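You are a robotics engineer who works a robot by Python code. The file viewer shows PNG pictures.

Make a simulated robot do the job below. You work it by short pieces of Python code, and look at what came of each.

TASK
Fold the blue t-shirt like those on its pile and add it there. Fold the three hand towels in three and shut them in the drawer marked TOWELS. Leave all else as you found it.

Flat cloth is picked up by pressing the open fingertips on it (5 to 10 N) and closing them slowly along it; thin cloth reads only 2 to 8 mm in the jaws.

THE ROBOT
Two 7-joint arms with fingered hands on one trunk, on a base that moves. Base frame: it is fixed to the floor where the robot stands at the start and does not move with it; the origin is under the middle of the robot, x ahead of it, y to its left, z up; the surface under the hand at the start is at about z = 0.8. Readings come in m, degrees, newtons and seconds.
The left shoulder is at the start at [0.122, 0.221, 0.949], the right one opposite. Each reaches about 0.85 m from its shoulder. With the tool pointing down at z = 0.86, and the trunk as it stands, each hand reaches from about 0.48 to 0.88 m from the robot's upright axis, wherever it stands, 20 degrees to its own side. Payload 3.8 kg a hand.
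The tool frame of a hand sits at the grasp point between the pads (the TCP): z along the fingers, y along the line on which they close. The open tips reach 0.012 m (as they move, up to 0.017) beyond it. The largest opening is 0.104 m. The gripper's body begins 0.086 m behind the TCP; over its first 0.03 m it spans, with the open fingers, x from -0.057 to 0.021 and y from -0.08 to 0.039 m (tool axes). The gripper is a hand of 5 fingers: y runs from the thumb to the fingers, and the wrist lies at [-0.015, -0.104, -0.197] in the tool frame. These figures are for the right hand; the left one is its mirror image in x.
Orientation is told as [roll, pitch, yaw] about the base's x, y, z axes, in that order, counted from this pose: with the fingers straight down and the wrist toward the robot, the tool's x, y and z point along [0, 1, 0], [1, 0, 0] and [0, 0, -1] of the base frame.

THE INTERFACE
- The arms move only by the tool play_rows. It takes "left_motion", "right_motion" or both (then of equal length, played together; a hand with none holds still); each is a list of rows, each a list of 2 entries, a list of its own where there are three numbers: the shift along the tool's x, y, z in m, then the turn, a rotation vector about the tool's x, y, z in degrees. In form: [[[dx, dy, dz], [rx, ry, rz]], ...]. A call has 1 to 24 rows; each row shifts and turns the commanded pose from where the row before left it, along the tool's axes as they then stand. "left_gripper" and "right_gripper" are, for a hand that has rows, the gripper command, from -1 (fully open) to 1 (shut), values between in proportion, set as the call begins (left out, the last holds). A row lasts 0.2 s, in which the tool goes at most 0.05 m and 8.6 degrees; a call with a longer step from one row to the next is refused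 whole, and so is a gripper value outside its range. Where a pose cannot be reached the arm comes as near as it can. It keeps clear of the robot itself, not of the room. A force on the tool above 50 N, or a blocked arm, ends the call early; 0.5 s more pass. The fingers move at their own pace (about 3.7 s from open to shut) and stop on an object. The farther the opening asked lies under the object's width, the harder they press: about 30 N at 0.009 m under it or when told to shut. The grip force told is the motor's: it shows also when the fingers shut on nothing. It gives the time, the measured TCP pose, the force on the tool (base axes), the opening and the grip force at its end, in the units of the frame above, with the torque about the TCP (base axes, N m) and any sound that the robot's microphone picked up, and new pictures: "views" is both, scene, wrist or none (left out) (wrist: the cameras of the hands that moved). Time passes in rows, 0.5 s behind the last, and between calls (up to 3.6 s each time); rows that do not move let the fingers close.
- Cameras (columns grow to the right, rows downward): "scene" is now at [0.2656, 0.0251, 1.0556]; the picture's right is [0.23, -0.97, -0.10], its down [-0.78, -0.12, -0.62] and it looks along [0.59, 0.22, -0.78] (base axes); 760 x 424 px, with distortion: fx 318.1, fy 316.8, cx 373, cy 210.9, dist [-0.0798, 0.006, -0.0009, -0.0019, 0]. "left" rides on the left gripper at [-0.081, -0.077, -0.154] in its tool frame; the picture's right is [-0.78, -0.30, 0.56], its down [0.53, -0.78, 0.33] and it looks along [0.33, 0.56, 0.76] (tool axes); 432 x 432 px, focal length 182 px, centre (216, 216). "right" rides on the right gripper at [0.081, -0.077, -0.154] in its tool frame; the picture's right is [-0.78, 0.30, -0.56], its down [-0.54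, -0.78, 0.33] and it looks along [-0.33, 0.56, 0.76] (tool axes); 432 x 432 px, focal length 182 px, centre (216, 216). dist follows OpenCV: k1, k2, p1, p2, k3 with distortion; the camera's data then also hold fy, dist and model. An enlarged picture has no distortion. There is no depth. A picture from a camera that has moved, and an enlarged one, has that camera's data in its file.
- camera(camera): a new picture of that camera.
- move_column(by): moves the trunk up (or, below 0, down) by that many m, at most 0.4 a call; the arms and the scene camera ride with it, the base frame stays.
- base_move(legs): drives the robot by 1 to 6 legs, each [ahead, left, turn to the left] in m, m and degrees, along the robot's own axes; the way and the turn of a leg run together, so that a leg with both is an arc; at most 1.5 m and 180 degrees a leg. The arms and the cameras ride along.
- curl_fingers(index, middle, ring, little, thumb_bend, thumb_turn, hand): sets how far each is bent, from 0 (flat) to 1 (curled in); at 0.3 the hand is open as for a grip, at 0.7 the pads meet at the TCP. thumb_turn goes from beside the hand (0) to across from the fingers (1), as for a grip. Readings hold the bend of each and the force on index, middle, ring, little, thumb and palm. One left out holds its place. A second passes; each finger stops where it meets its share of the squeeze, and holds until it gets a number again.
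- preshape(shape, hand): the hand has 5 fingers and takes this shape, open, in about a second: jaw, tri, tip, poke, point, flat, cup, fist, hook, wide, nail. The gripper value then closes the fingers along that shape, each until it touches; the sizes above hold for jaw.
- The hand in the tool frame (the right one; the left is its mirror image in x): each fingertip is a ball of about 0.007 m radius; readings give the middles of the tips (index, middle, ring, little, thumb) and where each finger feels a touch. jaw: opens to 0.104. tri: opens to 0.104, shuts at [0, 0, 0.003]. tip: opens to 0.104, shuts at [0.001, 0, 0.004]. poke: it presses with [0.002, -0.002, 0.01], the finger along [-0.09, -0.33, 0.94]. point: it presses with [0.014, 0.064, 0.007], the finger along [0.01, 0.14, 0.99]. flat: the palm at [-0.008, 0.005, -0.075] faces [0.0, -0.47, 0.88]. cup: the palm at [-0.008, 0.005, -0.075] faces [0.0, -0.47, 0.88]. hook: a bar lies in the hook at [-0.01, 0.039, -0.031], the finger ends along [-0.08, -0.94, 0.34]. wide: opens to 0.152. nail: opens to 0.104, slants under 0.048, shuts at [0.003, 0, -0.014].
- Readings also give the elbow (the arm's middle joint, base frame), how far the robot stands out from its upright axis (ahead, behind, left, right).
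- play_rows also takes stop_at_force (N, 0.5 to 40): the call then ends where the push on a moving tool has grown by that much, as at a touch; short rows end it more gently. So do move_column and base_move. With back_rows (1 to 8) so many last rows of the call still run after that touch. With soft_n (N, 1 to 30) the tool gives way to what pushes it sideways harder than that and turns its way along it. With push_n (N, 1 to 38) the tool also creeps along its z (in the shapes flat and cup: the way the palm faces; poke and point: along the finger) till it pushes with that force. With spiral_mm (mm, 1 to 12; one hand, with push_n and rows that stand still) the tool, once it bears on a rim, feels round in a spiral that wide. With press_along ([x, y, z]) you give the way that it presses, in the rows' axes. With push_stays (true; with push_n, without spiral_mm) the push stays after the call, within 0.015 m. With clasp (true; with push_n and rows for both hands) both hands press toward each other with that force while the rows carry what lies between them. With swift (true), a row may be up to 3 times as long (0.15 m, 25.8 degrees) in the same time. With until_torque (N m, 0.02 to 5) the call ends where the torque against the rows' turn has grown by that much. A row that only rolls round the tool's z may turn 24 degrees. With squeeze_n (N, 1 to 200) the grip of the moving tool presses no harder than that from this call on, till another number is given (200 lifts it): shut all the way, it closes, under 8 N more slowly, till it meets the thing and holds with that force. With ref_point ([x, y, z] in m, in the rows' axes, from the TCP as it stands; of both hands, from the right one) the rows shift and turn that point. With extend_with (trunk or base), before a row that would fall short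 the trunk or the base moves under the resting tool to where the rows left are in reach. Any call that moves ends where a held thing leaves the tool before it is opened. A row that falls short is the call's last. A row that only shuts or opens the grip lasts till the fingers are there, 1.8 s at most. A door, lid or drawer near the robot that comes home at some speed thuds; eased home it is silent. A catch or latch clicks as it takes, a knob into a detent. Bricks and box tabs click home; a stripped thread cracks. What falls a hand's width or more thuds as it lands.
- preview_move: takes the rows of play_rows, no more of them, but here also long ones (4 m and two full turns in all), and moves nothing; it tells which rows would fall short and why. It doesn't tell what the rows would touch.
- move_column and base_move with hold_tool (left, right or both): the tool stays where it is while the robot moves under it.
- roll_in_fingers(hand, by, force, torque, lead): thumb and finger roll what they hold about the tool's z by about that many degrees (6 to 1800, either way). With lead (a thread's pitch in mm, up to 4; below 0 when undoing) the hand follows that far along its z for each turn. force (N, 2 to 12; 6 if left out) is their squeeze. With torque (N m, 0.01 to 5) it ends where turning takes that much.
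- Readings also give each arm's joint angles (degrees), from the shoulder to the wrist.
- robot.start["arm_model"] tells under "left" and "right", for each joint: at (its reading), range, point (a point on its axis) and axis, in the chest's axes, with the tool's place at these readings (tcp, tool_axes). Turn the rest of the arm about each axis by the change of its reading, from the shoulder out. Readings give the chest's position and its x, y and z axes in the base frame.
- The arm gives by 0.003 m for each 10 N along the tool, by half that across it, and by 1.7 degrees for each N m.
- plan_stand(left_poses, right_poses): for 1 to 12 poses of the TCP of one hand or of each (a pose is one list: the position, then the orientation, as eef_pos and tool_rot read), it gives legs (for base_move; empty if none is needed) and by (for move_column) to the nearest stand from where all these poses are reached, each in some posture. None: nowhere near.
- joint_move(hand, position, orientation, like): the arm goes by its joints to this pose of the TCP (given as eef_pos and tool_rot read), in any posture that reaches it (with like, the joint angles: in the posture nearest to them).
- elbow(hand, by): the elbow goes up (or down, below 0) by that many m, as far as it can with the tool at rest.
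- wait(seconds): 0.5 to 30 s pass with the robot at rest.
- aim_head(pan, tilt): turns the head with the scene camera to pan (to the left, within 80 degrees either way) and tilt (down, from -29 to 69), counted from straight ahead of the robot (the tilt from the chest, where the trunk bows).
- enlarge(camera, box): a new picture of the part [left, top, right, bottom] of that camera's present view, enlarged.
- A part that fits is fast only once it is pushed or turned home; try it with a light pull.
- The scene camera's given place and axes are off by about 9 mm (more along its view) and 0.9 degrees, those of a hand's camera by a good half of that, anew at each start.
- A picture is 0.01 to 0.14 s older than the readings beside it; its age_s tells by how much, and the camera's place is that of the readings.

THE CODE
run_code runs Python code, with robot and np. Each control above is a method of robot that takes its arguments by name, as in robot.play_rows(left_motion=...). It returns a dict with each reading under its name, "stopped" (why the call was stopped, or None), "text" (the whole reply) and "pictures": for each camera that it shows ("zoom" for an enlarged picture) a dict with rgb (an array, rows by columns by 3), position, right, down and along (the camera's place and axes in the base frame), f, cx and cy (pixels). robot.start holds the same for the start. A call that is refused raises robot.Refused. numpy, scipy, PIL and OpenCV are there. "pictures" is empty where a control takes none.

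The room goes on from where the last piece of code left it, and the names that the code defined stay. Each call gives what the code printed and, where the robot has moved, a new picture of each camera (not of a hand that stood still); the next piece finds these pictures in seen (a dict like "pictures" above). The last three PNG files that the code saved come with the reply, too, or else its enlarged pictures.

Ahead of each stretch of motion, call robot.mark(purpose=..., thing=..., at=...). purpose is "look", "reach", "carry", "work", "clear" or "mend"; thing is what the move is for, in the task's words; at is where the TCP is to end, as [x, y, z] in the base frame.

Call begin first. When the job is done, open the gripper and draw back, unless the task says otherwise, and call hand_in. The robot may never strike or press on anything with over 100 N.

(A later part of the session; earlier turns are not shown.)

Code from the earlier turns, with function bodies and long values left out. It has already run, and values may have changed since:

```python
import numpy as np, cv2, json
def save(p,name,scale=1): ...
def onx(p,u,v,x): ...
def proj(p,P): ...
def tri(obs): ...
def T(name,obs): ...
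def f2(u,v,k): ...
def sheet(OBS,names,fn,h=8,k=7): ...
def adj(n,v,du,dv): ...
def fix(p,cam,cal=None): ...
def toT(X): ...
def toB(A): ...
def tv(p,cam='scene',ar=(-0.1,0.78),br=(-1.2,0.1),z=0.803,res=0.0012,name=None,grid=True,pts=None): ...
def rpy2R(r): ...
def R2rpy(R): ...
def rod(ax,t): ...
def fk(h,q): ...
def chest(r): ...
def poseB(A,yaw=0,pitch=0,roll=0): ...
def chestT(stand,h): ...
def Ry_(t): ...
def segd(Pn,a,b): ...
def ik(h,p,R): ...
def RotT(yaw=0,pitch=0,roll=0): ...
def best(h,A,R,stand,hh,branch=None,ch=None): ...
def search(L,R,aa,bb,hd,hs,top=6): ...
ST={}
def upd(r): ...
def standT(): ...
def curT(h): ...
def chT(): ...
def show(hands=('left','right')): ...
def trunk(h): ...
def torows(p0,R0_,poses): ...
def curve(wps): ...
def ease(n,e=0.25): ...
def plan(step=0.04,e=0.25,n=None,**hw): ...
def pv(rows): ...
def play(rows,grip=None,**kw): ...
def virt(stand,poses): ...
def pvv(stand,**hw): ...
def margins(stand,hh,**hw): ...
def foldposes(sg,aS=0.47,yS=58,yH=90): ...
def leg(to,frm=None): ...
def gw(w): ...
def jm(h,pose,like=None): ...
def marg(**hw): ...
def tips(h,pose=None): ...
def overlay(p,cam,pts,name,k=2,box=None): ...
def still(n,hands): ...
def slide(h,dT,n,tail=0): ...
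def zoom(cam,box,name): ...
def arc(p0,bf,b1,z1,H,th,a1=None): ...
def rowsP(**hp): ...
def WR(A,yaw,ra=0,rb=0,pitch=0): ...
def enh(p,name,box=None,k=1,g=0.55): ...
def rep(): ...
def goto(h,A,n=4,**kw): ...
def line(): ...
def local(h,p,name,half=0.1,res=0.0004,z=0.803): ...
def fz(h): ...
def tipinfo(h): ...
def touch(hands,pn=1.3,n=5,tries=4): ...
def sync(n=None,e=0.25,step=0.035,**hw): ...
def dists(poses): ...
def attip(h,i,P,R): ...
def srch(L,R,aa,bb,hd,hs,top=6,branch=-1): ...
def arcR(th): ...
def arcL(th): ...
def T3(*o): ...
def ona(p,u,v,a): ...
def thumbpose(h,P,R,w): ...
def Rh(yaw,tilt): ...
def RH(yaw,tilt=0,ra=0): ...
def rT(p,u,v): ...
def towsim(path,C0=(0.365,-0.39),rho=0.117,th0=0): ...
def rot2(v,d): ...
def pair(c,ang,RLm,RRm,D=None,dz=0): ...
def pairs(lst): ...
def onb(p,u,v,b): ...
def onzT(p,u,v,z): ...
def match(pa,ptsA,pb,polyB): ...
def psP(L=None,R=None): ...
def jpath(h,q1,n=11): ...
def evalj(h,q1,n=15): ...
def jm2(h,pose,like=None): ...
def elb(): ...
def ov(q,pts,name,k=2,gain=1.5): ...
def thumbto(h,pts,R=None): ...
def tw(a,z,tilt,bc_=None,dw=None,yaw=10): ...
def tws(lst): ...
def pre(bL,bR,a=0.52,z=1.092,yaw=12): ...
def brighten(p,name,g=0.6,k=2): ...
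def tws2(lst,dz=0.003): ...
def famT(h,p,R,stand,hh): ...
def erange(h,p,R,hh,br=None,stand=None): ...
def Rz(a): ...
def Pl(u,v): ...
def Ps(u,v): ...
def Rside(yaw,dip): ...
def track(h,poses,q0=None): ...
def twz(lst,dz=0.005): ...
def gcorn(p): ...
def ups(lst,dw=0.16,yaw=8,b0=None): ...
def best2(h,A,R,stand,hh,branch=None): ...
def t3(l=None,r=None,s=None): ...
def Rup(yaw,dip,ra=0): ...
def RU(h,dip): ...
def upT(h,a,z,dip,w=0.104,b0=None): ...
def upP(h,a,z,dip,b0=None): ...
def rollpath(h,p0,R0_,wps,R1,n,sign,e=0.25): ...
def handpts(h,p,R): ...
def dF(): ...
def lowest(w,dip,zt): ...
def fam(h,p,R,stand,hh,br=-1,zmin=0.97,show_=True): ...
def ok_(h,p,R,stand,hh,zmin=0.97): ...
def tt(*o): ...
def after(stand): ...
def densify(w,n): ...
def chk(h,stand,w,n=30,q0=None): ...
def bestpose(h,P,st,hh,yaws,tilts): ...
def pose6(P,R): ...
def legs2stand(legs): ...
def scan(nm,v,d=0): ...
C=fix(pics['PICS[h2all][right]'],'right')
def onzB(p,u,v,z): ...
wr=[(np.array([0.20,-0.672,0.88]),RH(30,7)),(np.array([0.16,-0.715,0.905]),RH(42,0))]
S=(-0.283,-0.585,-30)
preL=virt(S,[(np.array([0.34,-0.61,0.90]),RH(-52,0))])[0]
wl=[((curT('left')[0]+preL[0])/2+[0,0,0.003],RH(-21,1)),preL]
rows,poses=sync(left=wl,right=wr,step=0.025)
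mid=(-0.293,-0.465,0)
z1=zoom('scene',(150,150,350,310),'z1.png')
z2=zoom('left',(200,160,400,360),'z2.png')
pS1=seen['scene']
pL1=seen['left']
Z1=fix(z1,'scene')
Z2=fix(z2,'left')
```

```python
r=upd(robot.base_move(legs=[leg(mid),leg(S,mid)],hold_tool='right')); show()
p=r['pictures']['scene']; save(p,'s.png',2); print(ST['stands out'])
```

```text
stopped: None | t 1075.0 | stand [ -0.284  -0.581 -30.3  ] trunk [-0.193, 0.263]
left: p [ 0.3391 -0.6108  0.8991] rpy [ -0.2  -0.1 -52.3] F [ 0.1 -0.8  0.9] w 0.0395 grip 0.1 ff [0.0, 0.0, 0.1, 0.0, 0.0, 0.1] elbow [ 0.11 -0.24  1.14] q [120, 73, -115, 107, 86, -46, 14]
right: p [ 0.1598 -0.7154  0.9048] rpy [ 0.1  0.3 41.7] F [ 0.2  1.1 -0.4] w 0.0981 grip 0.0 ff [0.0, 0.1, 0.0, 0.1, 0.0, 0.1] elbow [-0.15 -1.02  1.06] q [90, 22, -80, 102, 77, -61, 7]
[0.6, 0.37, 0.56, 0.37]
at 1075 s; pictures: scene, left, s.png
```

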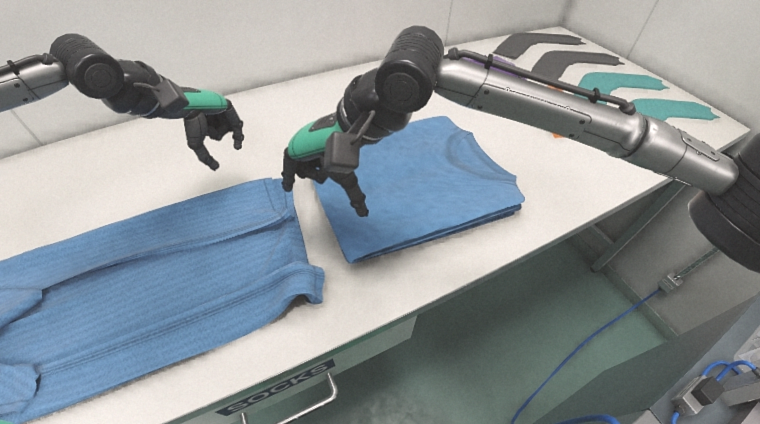

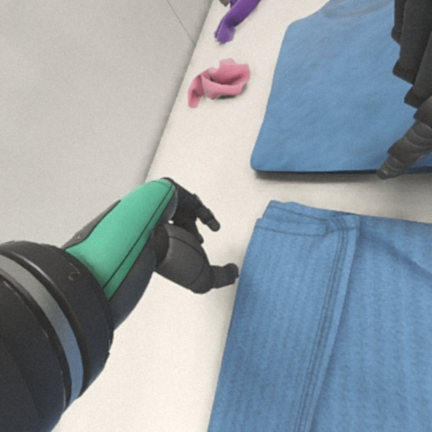

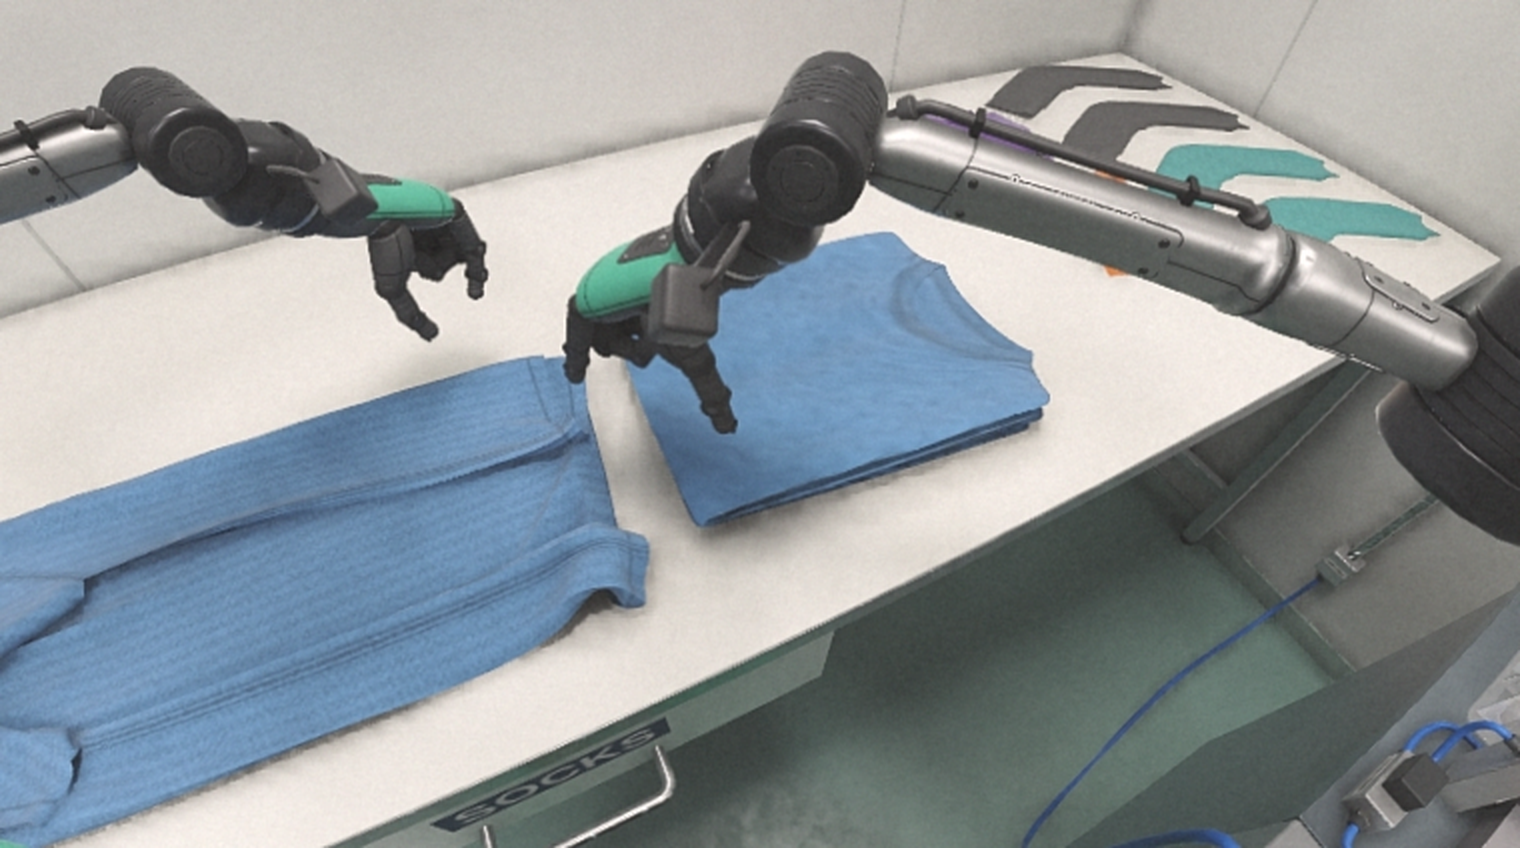

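```python
pS2=p; pL2=seen['left']; pR2=robot.camera(camera='right')['pictures']['right']
z1=zoom('scene',(240,160,400,320),'z1.png'); z2=zoom('left',(220,130,400,310),'z2.png'); z3=zoom('right',(60,170,240,350),'z3.png')
Z1=fix(z1,'scene'); Z2=fix(z2,'left'); Z3=fix(z3,'right'); print(z1['rgb'].shape)
```

```text
(422, 760, 3)
at 1075 s; pictures: z1.png, z2.png, z3.png
```

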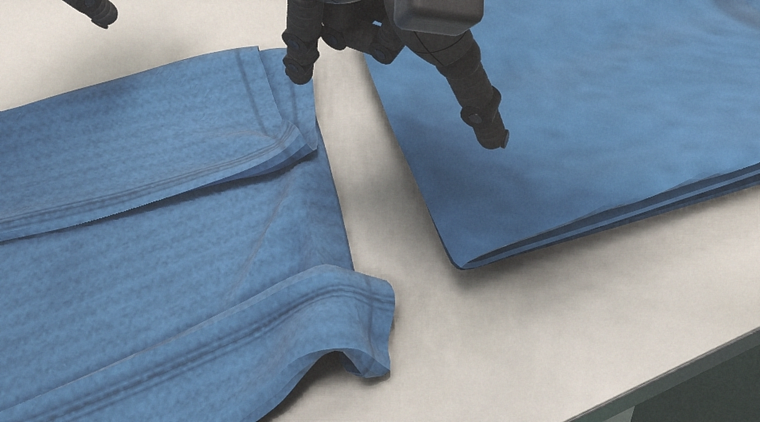

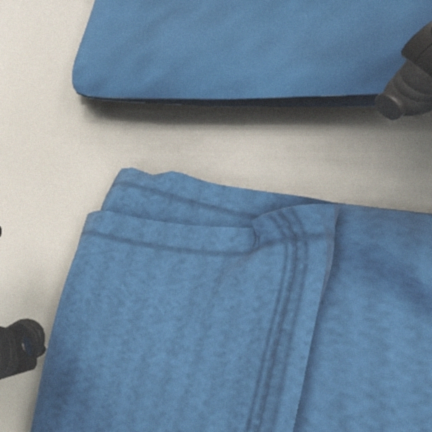

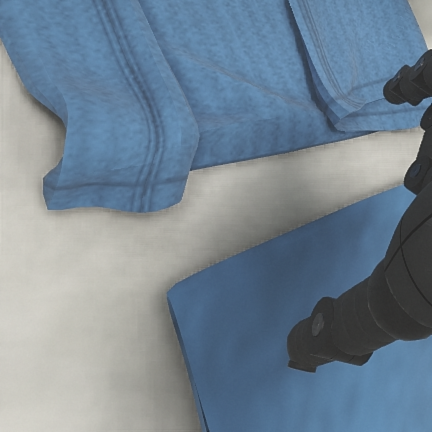

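```python
print('near hem outer corner',T3((Z1,389,375),(Z3,48,209)))
print('near hem flap corner',T3((Z1,392,285),(Z3,181,203)))
print('ridge near',T3((Z1,332,350),(Z3,66,125)))
print('far top layer corner',T3((Z1,257,46),(Z2,88,213)))
print('far flap inner corner',T3((Z1,317,149),(Z2,339,206)))
print('far low corner',np.round(onzT(Z2,122,168,0.808),3))
print('pile near-left top',T3((Z1,458,264),(Z3,168,292)))
F1_=fix(pS1,'scene'); F2_=fix(pS2,'scene'); L2_=fix(pL2,'left')
print('pile far-left',T3((F1_,578,172),(L2_,252,166)))
for z in (0.82,0.83):
    print(z,[np.round(onzT(F2_,u/2,v/2,z)[:2],3).tolist() for u,v in [(700,524),(1048,403),(1032,353),(945,265),(890,232)]])
tv(pS2,name='tv.png',br=(-1.15,-0.55),ar=(0.0,0.45),res=0.0006,z=0.825)
tv(pL2,cam='left',name='tvl.png',br=(-0.85,-0.55),ar=(0.15,0.45),res=0.0004,z=0.808)
tv(pR2,cam='right',name='tvr.png',br=(-0.85,-0.55),ar=(0.0,0.3),res=0.0004,z=0.808)
```

```text
near hem outer corner (array([ 0.0581, -0.669 ,  0.8115]), [0.0013, 0.0013])
near hem flap corner (array([ 0.1117, -0.6881,  0.808 ]), [0.0003, 0.0003])
ridge near (array([ 0.0702, -0.644 ,  0.8432]), [0.0014, 0.0014])
far top layer corner (array([ 0.351 , -0.6674,  0.8018]), [0.0006, 0.0006])
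far flap inner corner (array([ 0.2247, -0.6766,  0.8125]), [0.0016, 0.0016])
far low corner [ 0.331 -0.697  0.808]
pile near-left top (array([ 0.0866, -0.7234,  0.8447]), [0.0012, 0.0012])
pile far-left (array([ 0.364 , -0.7487,  0.8281]), [0.0009, 0.0009])
0.82 [[0.1, -0.727], [0.078, -1.052], [0.133, -1.083], [0.28, -1.091], [0.357, -1.072]]
0.83 [[0.094, -0.726], [0.073, -1.042], [0.127, -1.072], [0.27, -1.081], [0.346, -1.062]]
at 1075 s; pictures: tv.png, tvl.png, tvr.png
```

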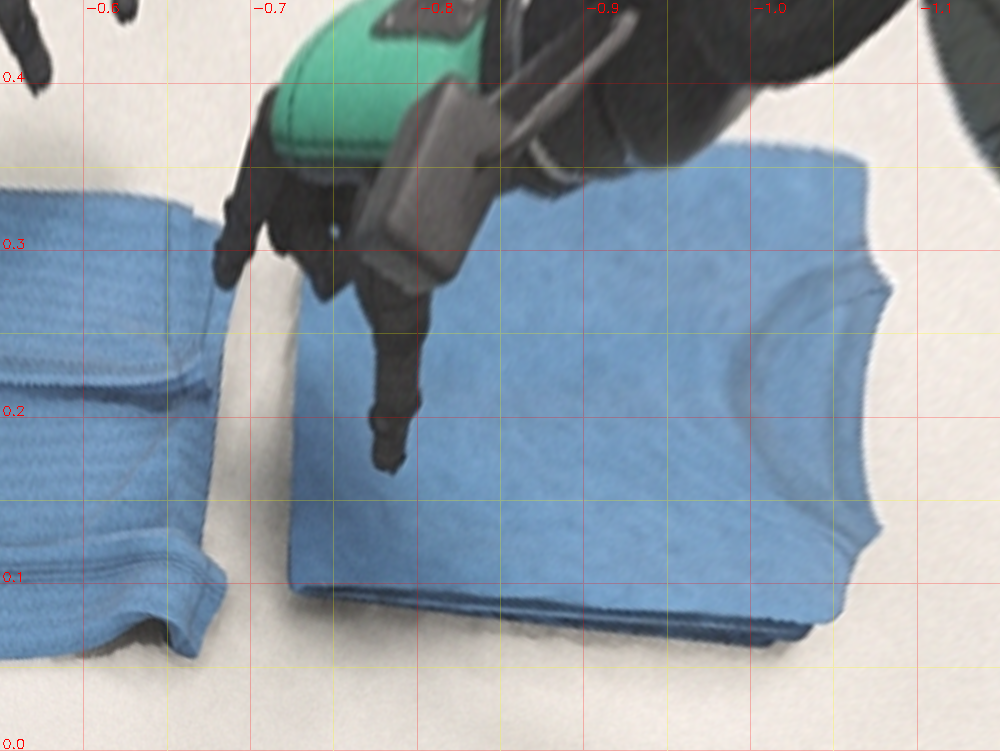

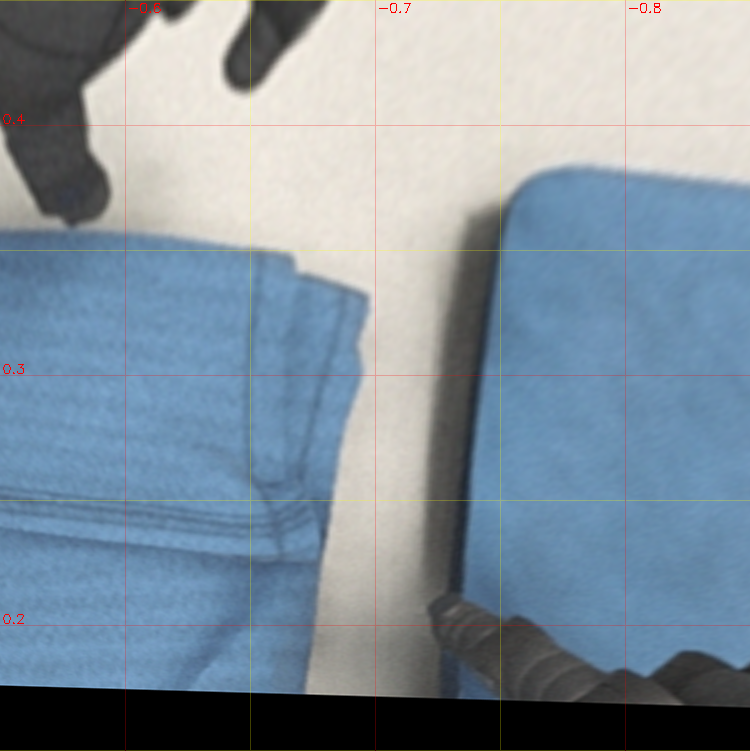

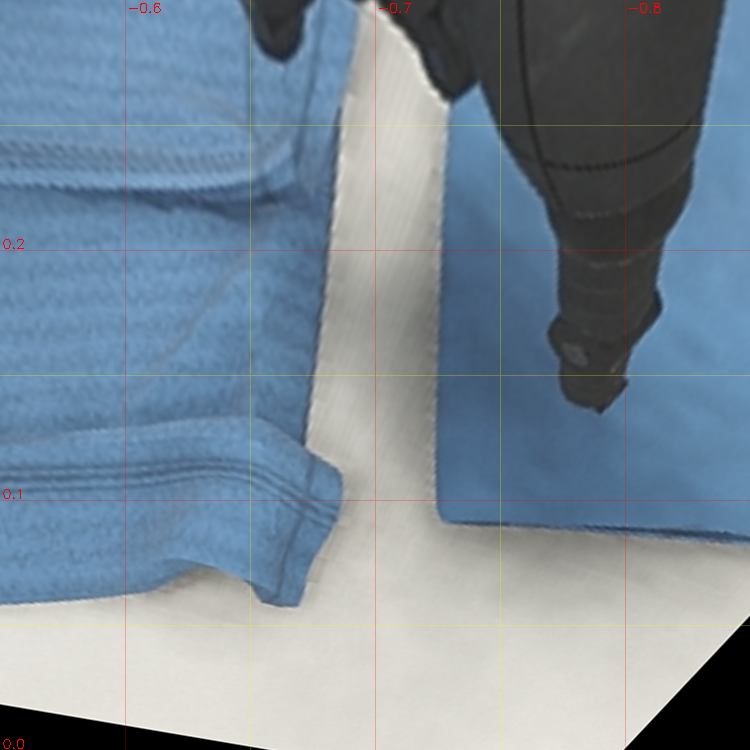

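```python
wl=[(np.array([0.340,-0.655,0.872]),RH(-51,0)),(np.array([0.341,-0.672,0.836]),RH(-50,-2))]
wr=[(np.array([0.098,-0.688,0.892]),RH(60,0)),(np.array([0.078,-0.674,0.858]),RH(68,0))]
rows,poses=sync(10,left=wl,right=wr)
for h in poses: print(h,track(h,poses[h]))
t_=pv(rows)['text']; print(t_[:200])
if t_.startswith('every row'):
    r=play(rows,grip={'left':gw(0.046),'right':gw(0.042)},views='both'); show()
    pl=r['pictures']['left']; pr=r['pictures']['right']
    tv(pl,cam='left',name='tvl.png',br=(-0.8,-0.55),ar=(0.2,0.45),res=0.0004,z=0.808,pts=tips('left')[[0,4]].tolist())
    z3=zoom('right',(120,160,300,340),'z3.png'); z1=zoom('scene',(240,160,400,320),'z1.png')
    print(np.round(tips('left')[[0,4]],3),np.round(tips('right')[[0,4]],3))
```

```text
left {'margin': 30, 'q': [122, 72, -117, 106, 86, -45, 14], 'elbow_low': 1.106, 'dmax': 0.449}
right {'margin': 33, 'q': [86, 26, -83, 111, 86, -59, -12], 'elbow_low': 1.039, 'dmax': 0.433}
every row is in reach
left fingertips at the last pose, as now bent (base frame): [[0.868, -0.418, 0.831], [0.85, -0.391, 0.885], [0.859, -0.377, 0.892], [0.865, -0.368, 0.899], [0.825, -0.382, 0.834]
stopped: None | t 1077.4 | stand [ -0.284  -0.581 -30.3  ] trunk [-0.193, 0.263]
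left: p [ 0.3408 -0.6718  0.8361] rpy [  0.1   1.9 -50.1] F [-0.  -0.6  1.1] w 0.0438 grip 0.0 ff [0.0, 0.1, 0.0, 0.0, 0.0, 0.0] elbow [ 0.15 -0.31  1.14] q [112, 59, -118, 99, 77, -40, 28]
right: p [ 0.0778 -0.6743  0.8583] rpy [-0.1 -0.1 68. ] F [ 0.1  0.9 -0.4] w 0.0417 grip 0.1 ff [0.0, 0.0, 0.1, 0.1, 0.0, 0.0] elbow [-0.16 -1.02  1.03] q [83, 25, -83, 111, 85, -59, -16]
[[ 0.36  -0.694  0.831]
 [ 0.321 -0.648  0.835]] [[ 0.088 -0.648  0.855]
 [ 0.067 -0.701  0.856]]
at 1077 s; pictures: scene, right, left, tvl.png, z3.png, z1.png
```

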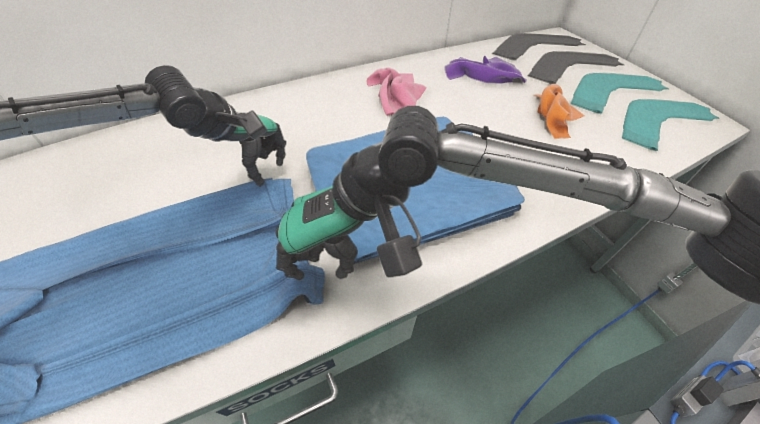

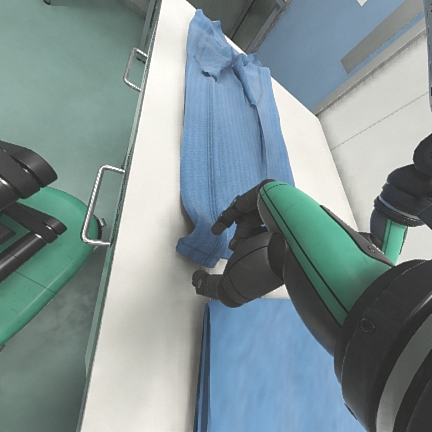

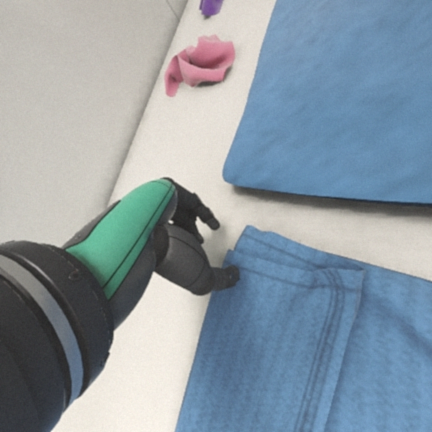

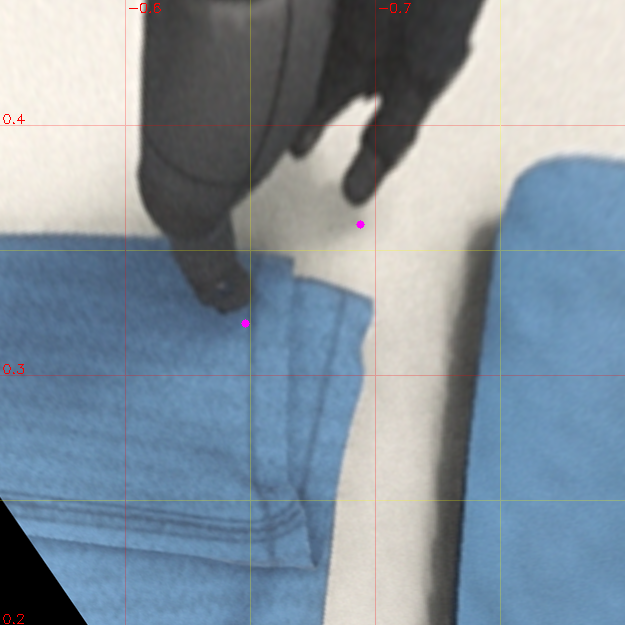

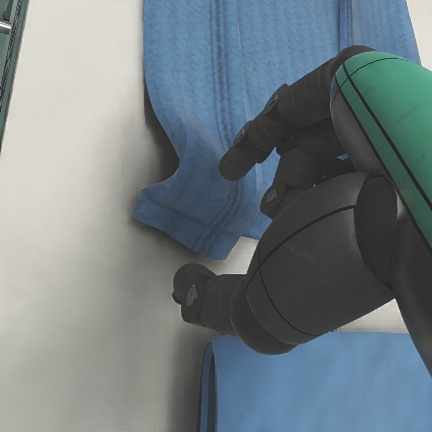

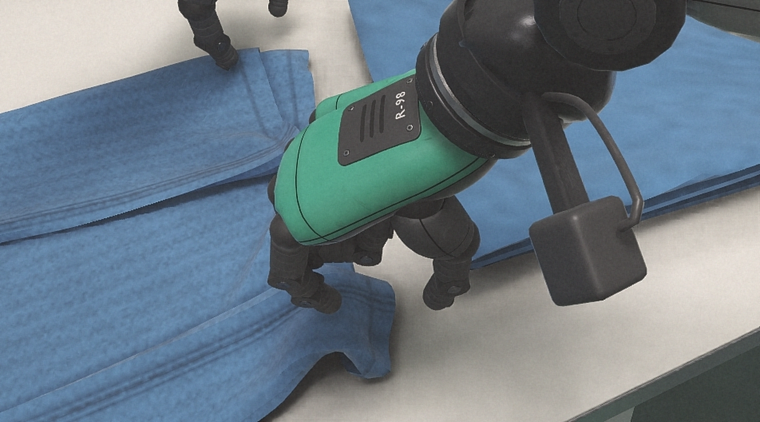

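```python
print('cart valve',T3((F2_,707.5,388.5),(C,250,401)))
f0={h:fz(h) for h in('left','right')}
wl=[(np.array([0.339,-0.674,0.826]),RH(-50,-2)),(np.array([0.337,-0.675,0.8160]),RH(-50,-2))]
wr=[(np.array([0.078,-0.676,0.832]),RH(68,0)),(np.array([0.076,-0.681,0.8160]),RH(68,1))]
rows,poses=sync(7,left=wl,right=wr)
for h in rows: rows[h]+=still(2,[h])[h]
r=play(rows,views='both'); show(); print(f0,{h:fz(h) for h in f0})
z2=zoom('left',(170,190,290,310),'z2.png'); z3=zoom('right',(150,190,270,310),'z3.png'); z1=zoom('scene',(250,250,370,330),'z1.png')
```

```text
cart valve (array([-0.2809, -1.0623,  0.8127]), [0.003, 0.003])
stopped: None | t 1079.2 | stand [ -0.284  -0.581 -30.3  ] trunk [-0.193, 0.263]
left: p [ 0.3371 -0.6743  0.8171] rpy [  0.1   1.9 -50.1] F [ 0.4 -0.8  2.7] w 0.0439 grip 0.0 ff [0.1, 0.1, 0.0, 0.0, 0.0, 0.0] elbow [ 0.15 -0.31  1.13] q [110, 58, -118, 99, 74, -38, 30]
right: p [ 0.0761 -0.6812  0.8168] rpy [-0.1 -0.7 68. ] F [0.3 0.9 0.9] w 0.042 grip 0.1 ff [0.0, 0.0, 0.1, 0.0, 0.0, 0.0] elbow [-0.18 -1.03  1.01] q [79, 27, -85, 110, 82, -56, -20]
{'left': 1.1, 'right': -0.4} {'left': 2.7, 'right': 0.9}
at 1079 s; pictures: scene, right, left, z2.png, z3.png, z1.png
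```

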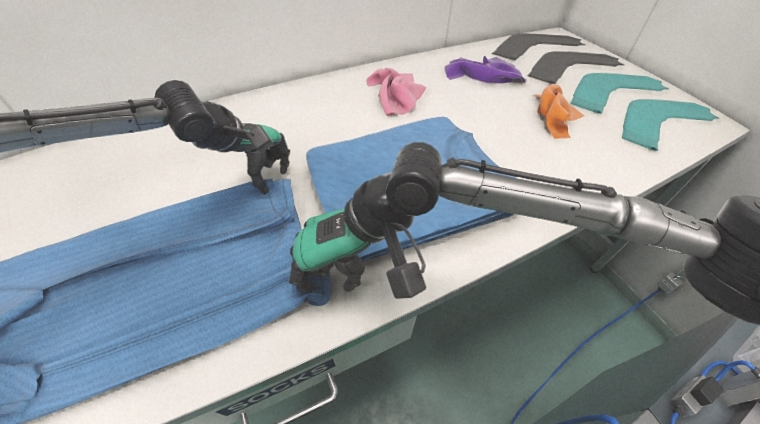

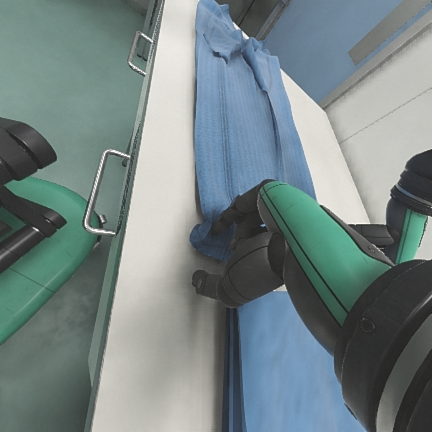

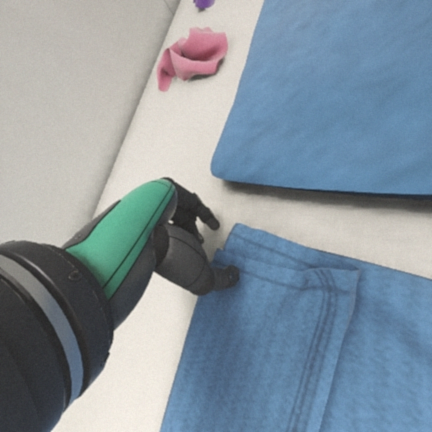

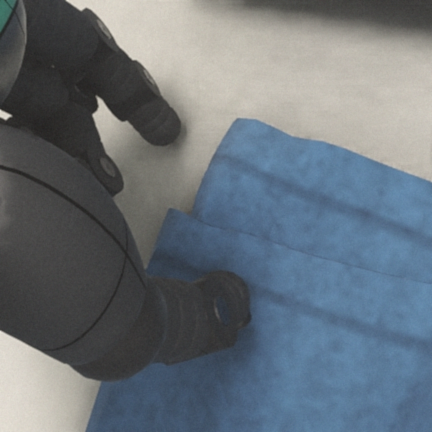

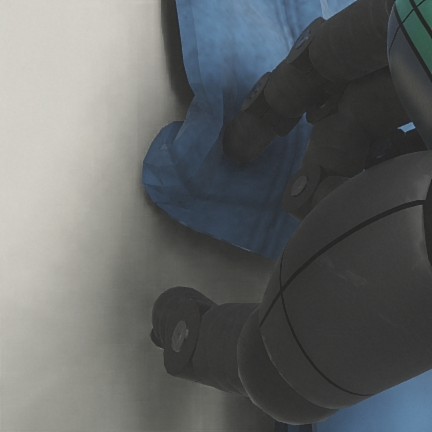

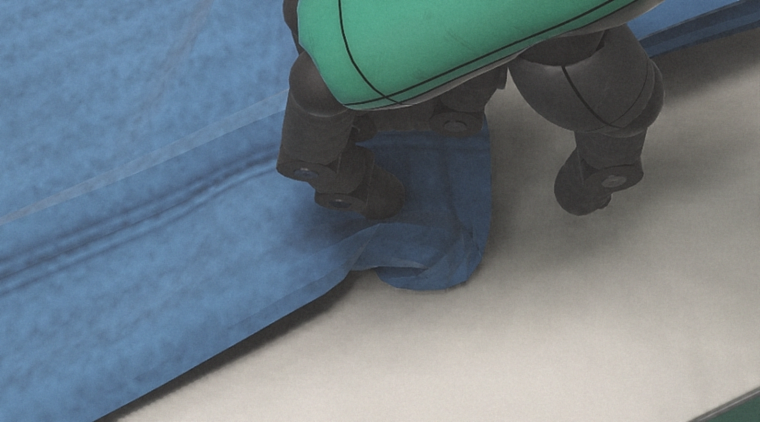

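```python
wl=[(np.array([0.337,-0.675,0.8152]),RH(-50,-4))]
wr=[(np.array([0.076,-0.681,0.8148]),RH(68,4.5))]
rows,poses=sync(2,left=wl,right=wr)
for h in rows: rows[h]+=still(12,[h])[h]
r=play(rows,grip={'left':1,'right':1},squeeze_n=25,views='both'); show()
z2=zoom('left',(170,190,290,310),'z2.png'); z3=zoom('right',(150,190,270,310),'z3.png'); z1=zoom('scene',(250,250,370,330),'z1.png')
```

```text
stopped: None | t 1082.5 | stand [ -0.284  -0.581 -30.3  ] trunk [-0.193, 0.263]
left: p [ 0.3364 -0.676   0.8164] rpy [ -0.1   4.  -49.5] F [-1.1 -0.1  5.1] w 0.0 grip 25.1 ff [0.0, 0.0, 0.0, 0.0, 0.1, 0.1] elbow [ 0.15 -0.32  1.13] q [110, 56, -118, 97, 77, -40, 30]
right: p [ 0.0753 -0.6807  0.8152] rpy [ 0.1 -4.5 68. ] F [0.3 1.5 2.3] w 0.0 grip 25.5 ff [0.0, 0.1, 0.0, 0.0, 0.0, 0.0] elbow [-0.19 -1.03  1.01] q [76, 29, -84, 110, 84, -52, -23]
at 1082 s; pictures: scene, right, left, z2.png, z3.png, z1.png
```

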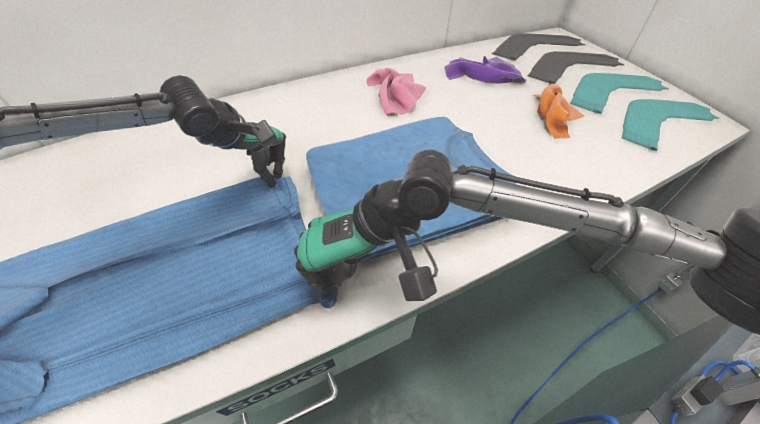

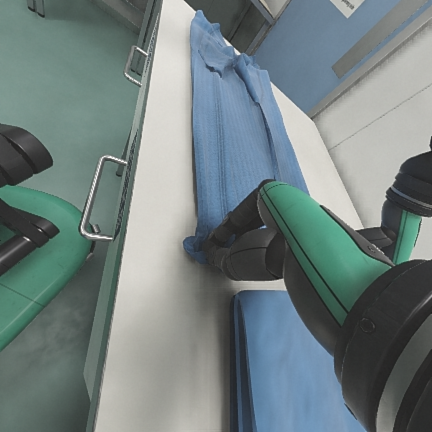

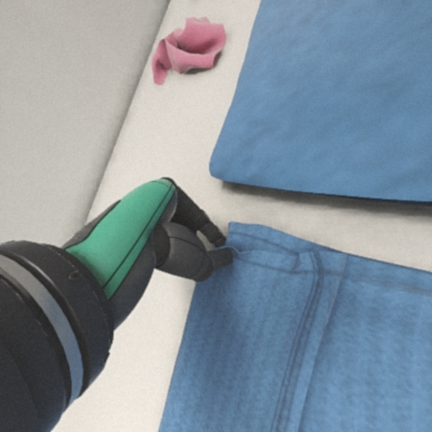

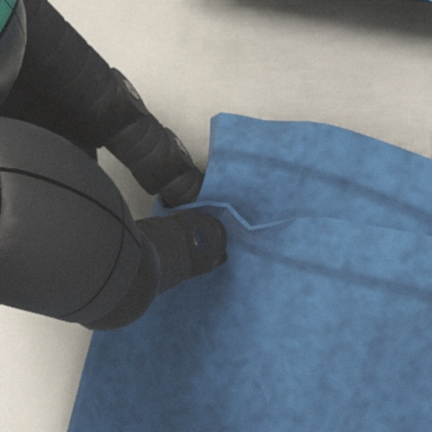

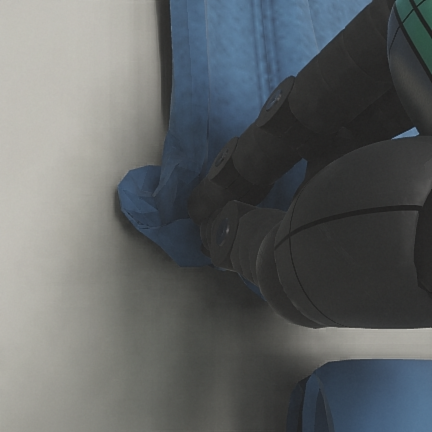

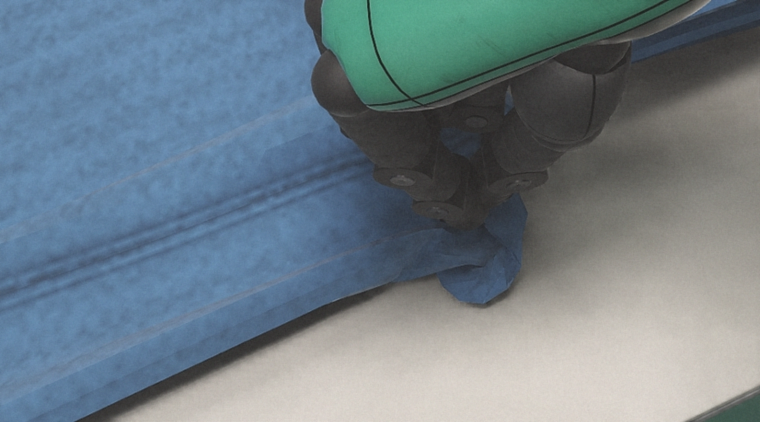

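```python
robot.mark(purpose='carry',thing='blue t-shirt',at=[float(v) for v in toB([0.345,-1.04,0.855])])
wl=[(np.array([0.337,-0.676,0.835]),RH(-50,-2)),(np.array([0.340,-0.682,0.862]),RH(-51,2))]
wr=[(np.array([0.076,-0.681,0.835]),RH(68,4.5)),(np.array([0.078,-0.686,0.862]),RH(68,5))]
rows,poses=sync(5,left=wl,right=wr)
r=play(rows,views='both'); show()
z2=zoom('left',(150,170,350,370),'z2.png'); z3=zoom('right',(140,170,290,320),'z3.png'); z1=zoom('scene',(220,150,400,320),'z1.png')
```

```text
stopped: None | t 1084.0 | stand [ -0.284  -0.581 -30.3  ] trunk [-0.193, 0.263]
left: p [ 0.3406 -0.6819  0.8597] rpy [ -0.2  -1.7 -51.3] F [-0.5 -0.6  0.9] w 0.0 grip 25.7 ff [0.0, 0.0, 0.0, 0.0, 0.0, 0.1] elbow [ 0.14 -0.3   1.14] q [115, 60, -117, 102, 76, -38, 28]
right: p [ 0.0786 -0.6869  0.8611] rpy [ 0.1 -4.9 68. ] F [0.3 1.  0.1] w 0.0 grip 4.9 ff [0.1, 0.1, 0.0, 0.0, 0.0, 0.1] elbow [-0.18 -1.04  1.02] q [81, 30, -81, 112, 88, -56, -22]
at 1084 s; pictures: scene, right, left, z2.png, z3.png, z1.png
```

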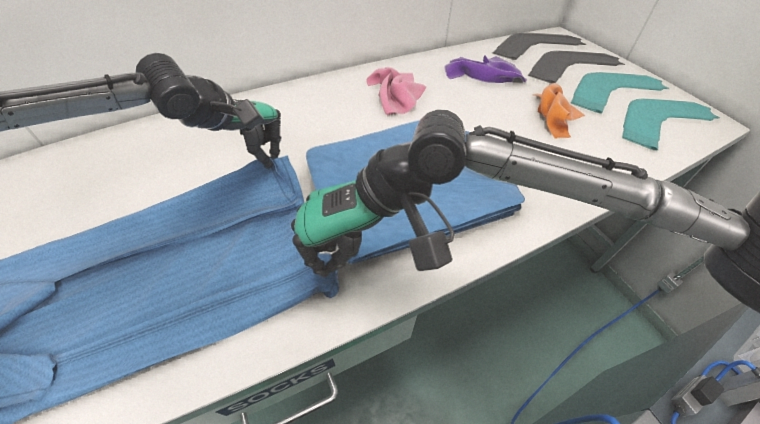

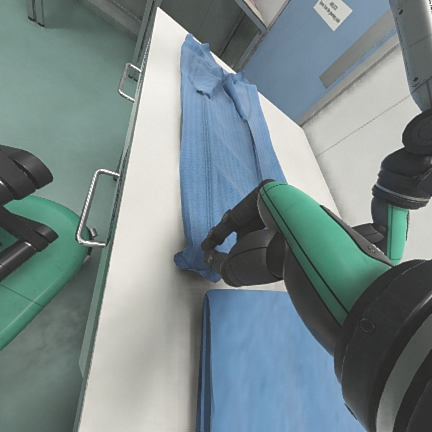

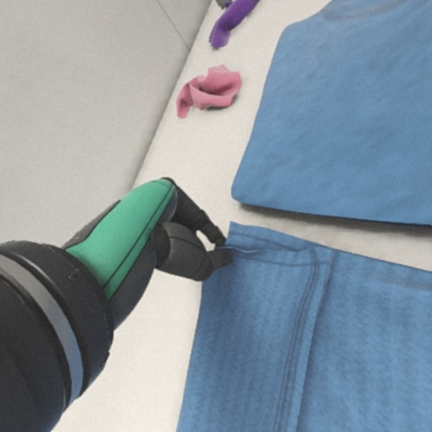

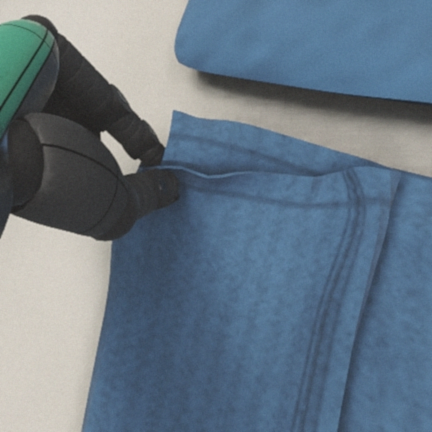

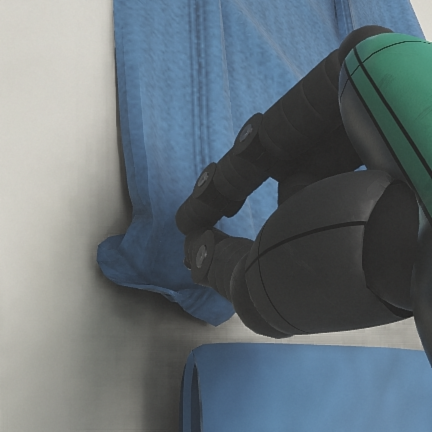

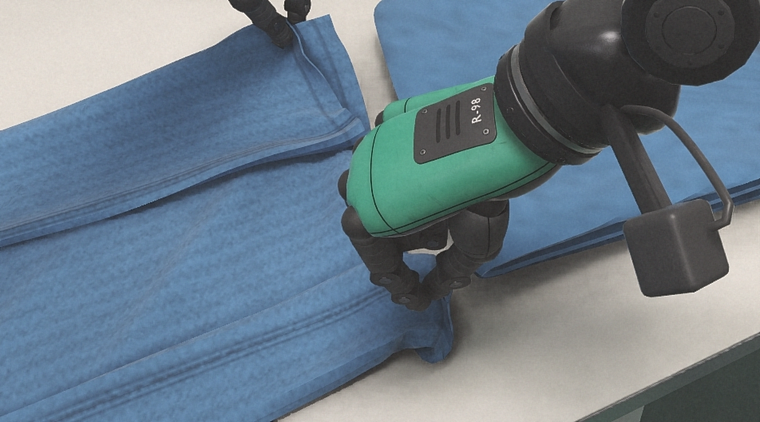

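```python
pr=r['pictures']['right']; p=r['pictures']['scene']
tv(pr,cam='right',name='tvr.png',br=(-0.78,-0.55),ar=(0.0,0.2),res=0.0003,z=0.81)
z3=zoom('right',(160,220,250,300),'z3.png'); z1=zoom('scene',(285,250,375,320),'z1.png')
print(np.round(tips('right'),3),ST['right_bend'])
```

```text
[[ 0.078 -0.682  0.857]
 [ 0.084 -0.696  0.92 ]
 [ 0.098 -0.705  0.928]
 [ 0.109 -0.711  0.931]
 [ 0.081 -0.691  0.859]] [0.7, 1.0, 1.0, 1.0, 0.7, 1.0]
at 1084 s; pictures: tvr.png, z3.png, z1.png
```

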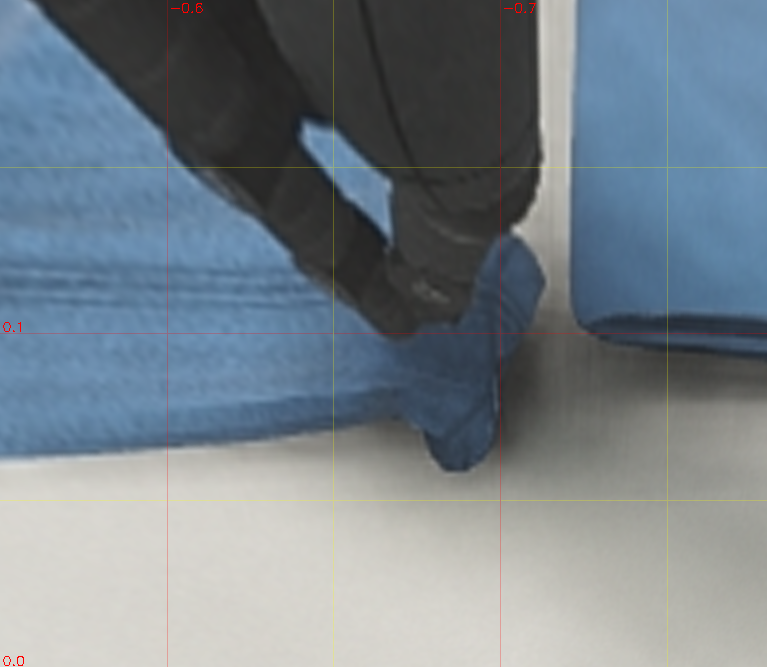

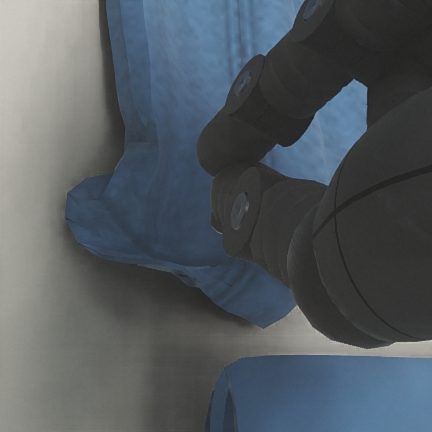

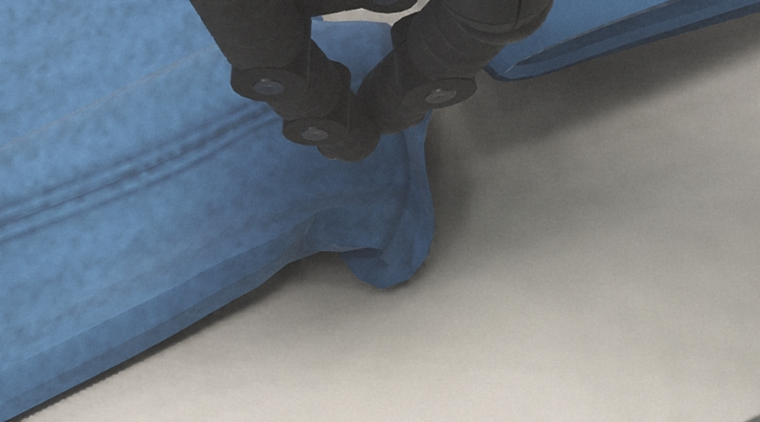

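```python
wr=[(np.array([0.079,-0.664,0.858]),RH(38,4)),(np.array([0.080,-0.654,0.838]),RH(25,4))]
rows,poses=sync(9,right=wr)
print(track('right',poses['right'])); t_=pv(rows)['text']; print(t_[:200])
if t_.startswith('every row'):
    robot.mark(purpose='mend',thing='blue t-shirt',at=[float(v) for v in toB([0.08,-0.654,0.815])])
    r=play(rows,grip={'right':gw(0.04)},views='both'); show()
    pr=r['pictures']['right']
    tv(pr,cam='right',name='tvr.png',br=(-0.78,-0.55),ar=(0.0,0.2),res=0.0003,z=0.81,pts=tips('right')[[0,4]].tolist())
    z3=zoom('right',(140,170,290,320),'z3.png'); z1=zoom('scene',(270,240,390,330),'z1.png')
```

```text
{'margin': 20, 'q': [77, 24, -86, 124, 42, -66, 45], 'elbow_low': 1.002, 'dmax': 0.391}
every row is in reach
right fingertips at the last pose, as now bent (base frame): [[0.588, -0.422, 0.834], [0.587, -0.439, 0.897], [0.594, -0.453, 0.903], [0.6, -0.464, 0.908], [0.585, -0.433, 0.836]
stopped: None | t 1086.6 | stand [ -0.284  -0.581 -30.3  ] trunk [-0.193, 0.263]
left: p [ 0.3408 -0.6816  0.8596] rpy [ -0.2  -1.7 -51.2] F [-0.1  0.   0.5] w 0.0 grip 24.6 ff [0.0, 0.1, 0.0, 0.1, 0.0, 0.0] elbow [ 0.14 -0.3   1.14] q [115, 60, -117, 101, 76, -38, 28]
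right: p [ 0.0802 -0.6526  0.8379] rpy [ 0.2 -4.1 25. ] F [ 0.1  0.8 -0.1] w 0.0393 grip 0.1 ff [0.0, 0.1, 0.0, 0.0, 0.0, 0.0] elbow [-0.17 -1.01  1.  ] q [76, 23, -86, 124, 39, -68, 48]
at 1087 s; pictures: scene, right, tvr.png, z3.png, z1.png
```

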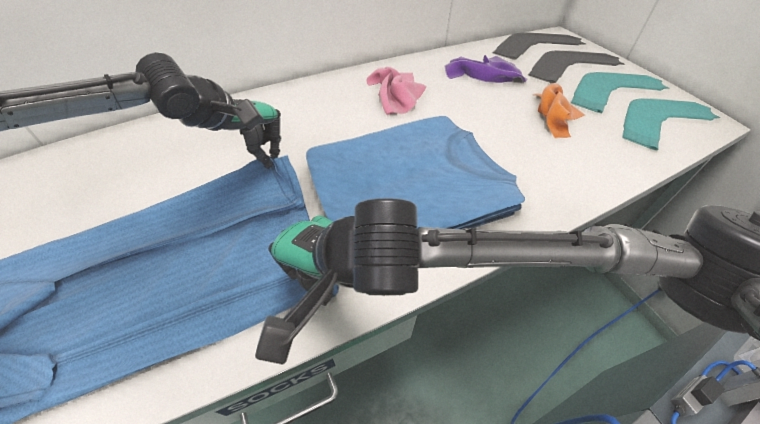

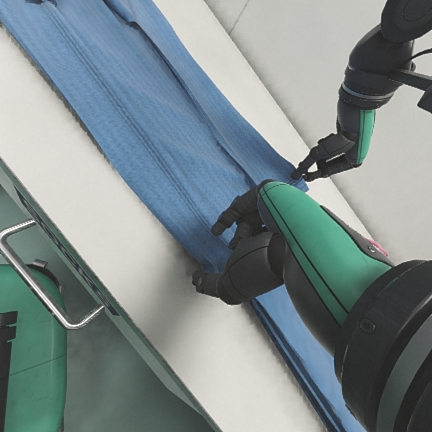

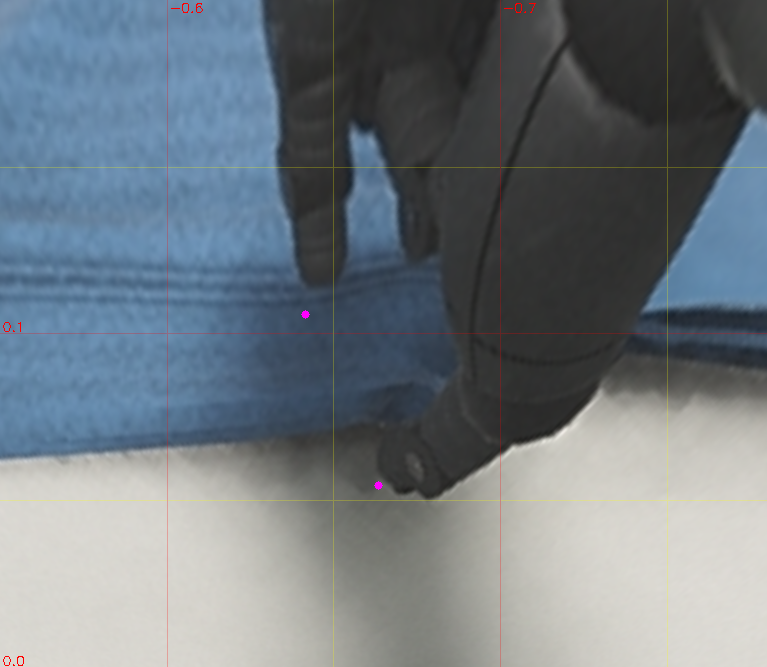

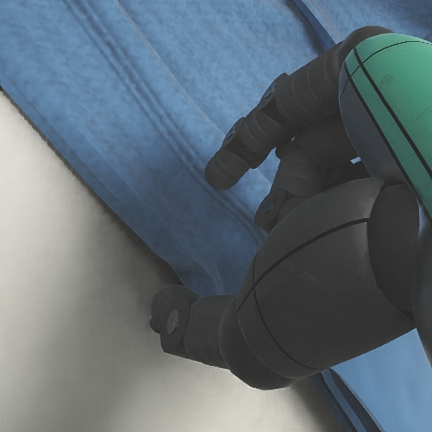

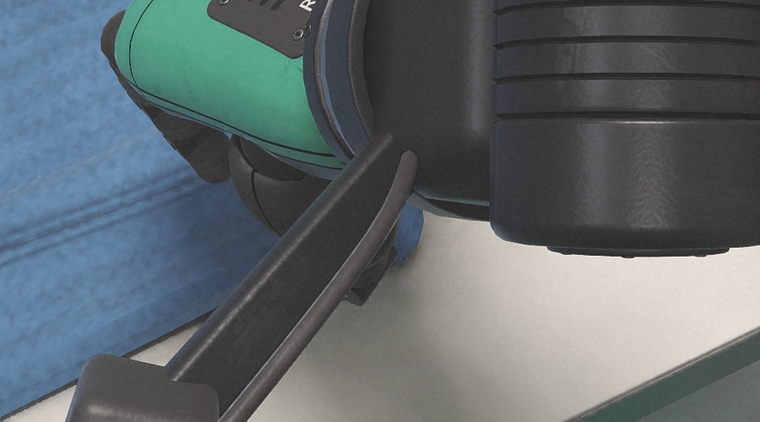

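```python
f0=fz('right')
rows,poses=sync(5,right=[(np.array([0.083,-0.652,0.8148]),RH(25,4.5))]); rows['right']+=still(2,['right'])['right']
r=play(rows,views='wrist'); show(['right']); print(f0,fz('right'),np.round(tips('right')[[0,4]],4))
z3=zoom('right',(160,200,260,300),'z3.png')
```

```text
stopped: None | t 1088.5 | stand [ -0.284  -0.581 -30.3  ] trunk [-0.193, 0.263]
right: p [ 0.082  -0.6528  0.815 ] rpy [ 0.1 -4.6 25.1] F [-0.1  0.7  0.3] w 0.0411 grip 0.1 ff [0.0, 0.0, 0.0, 0.0, 0.2, 0.1] elbow [-0.17 -1.01  0.99] q [73, 23, -88, 122, 35, -65, 47]
-0.1 0.3 [[ 0.1073 -0.6418  0.814 ]
 [ 0.0562 -0.6638  0.8102]]
at 1088 s; pictures: scene, right, z3.png
```

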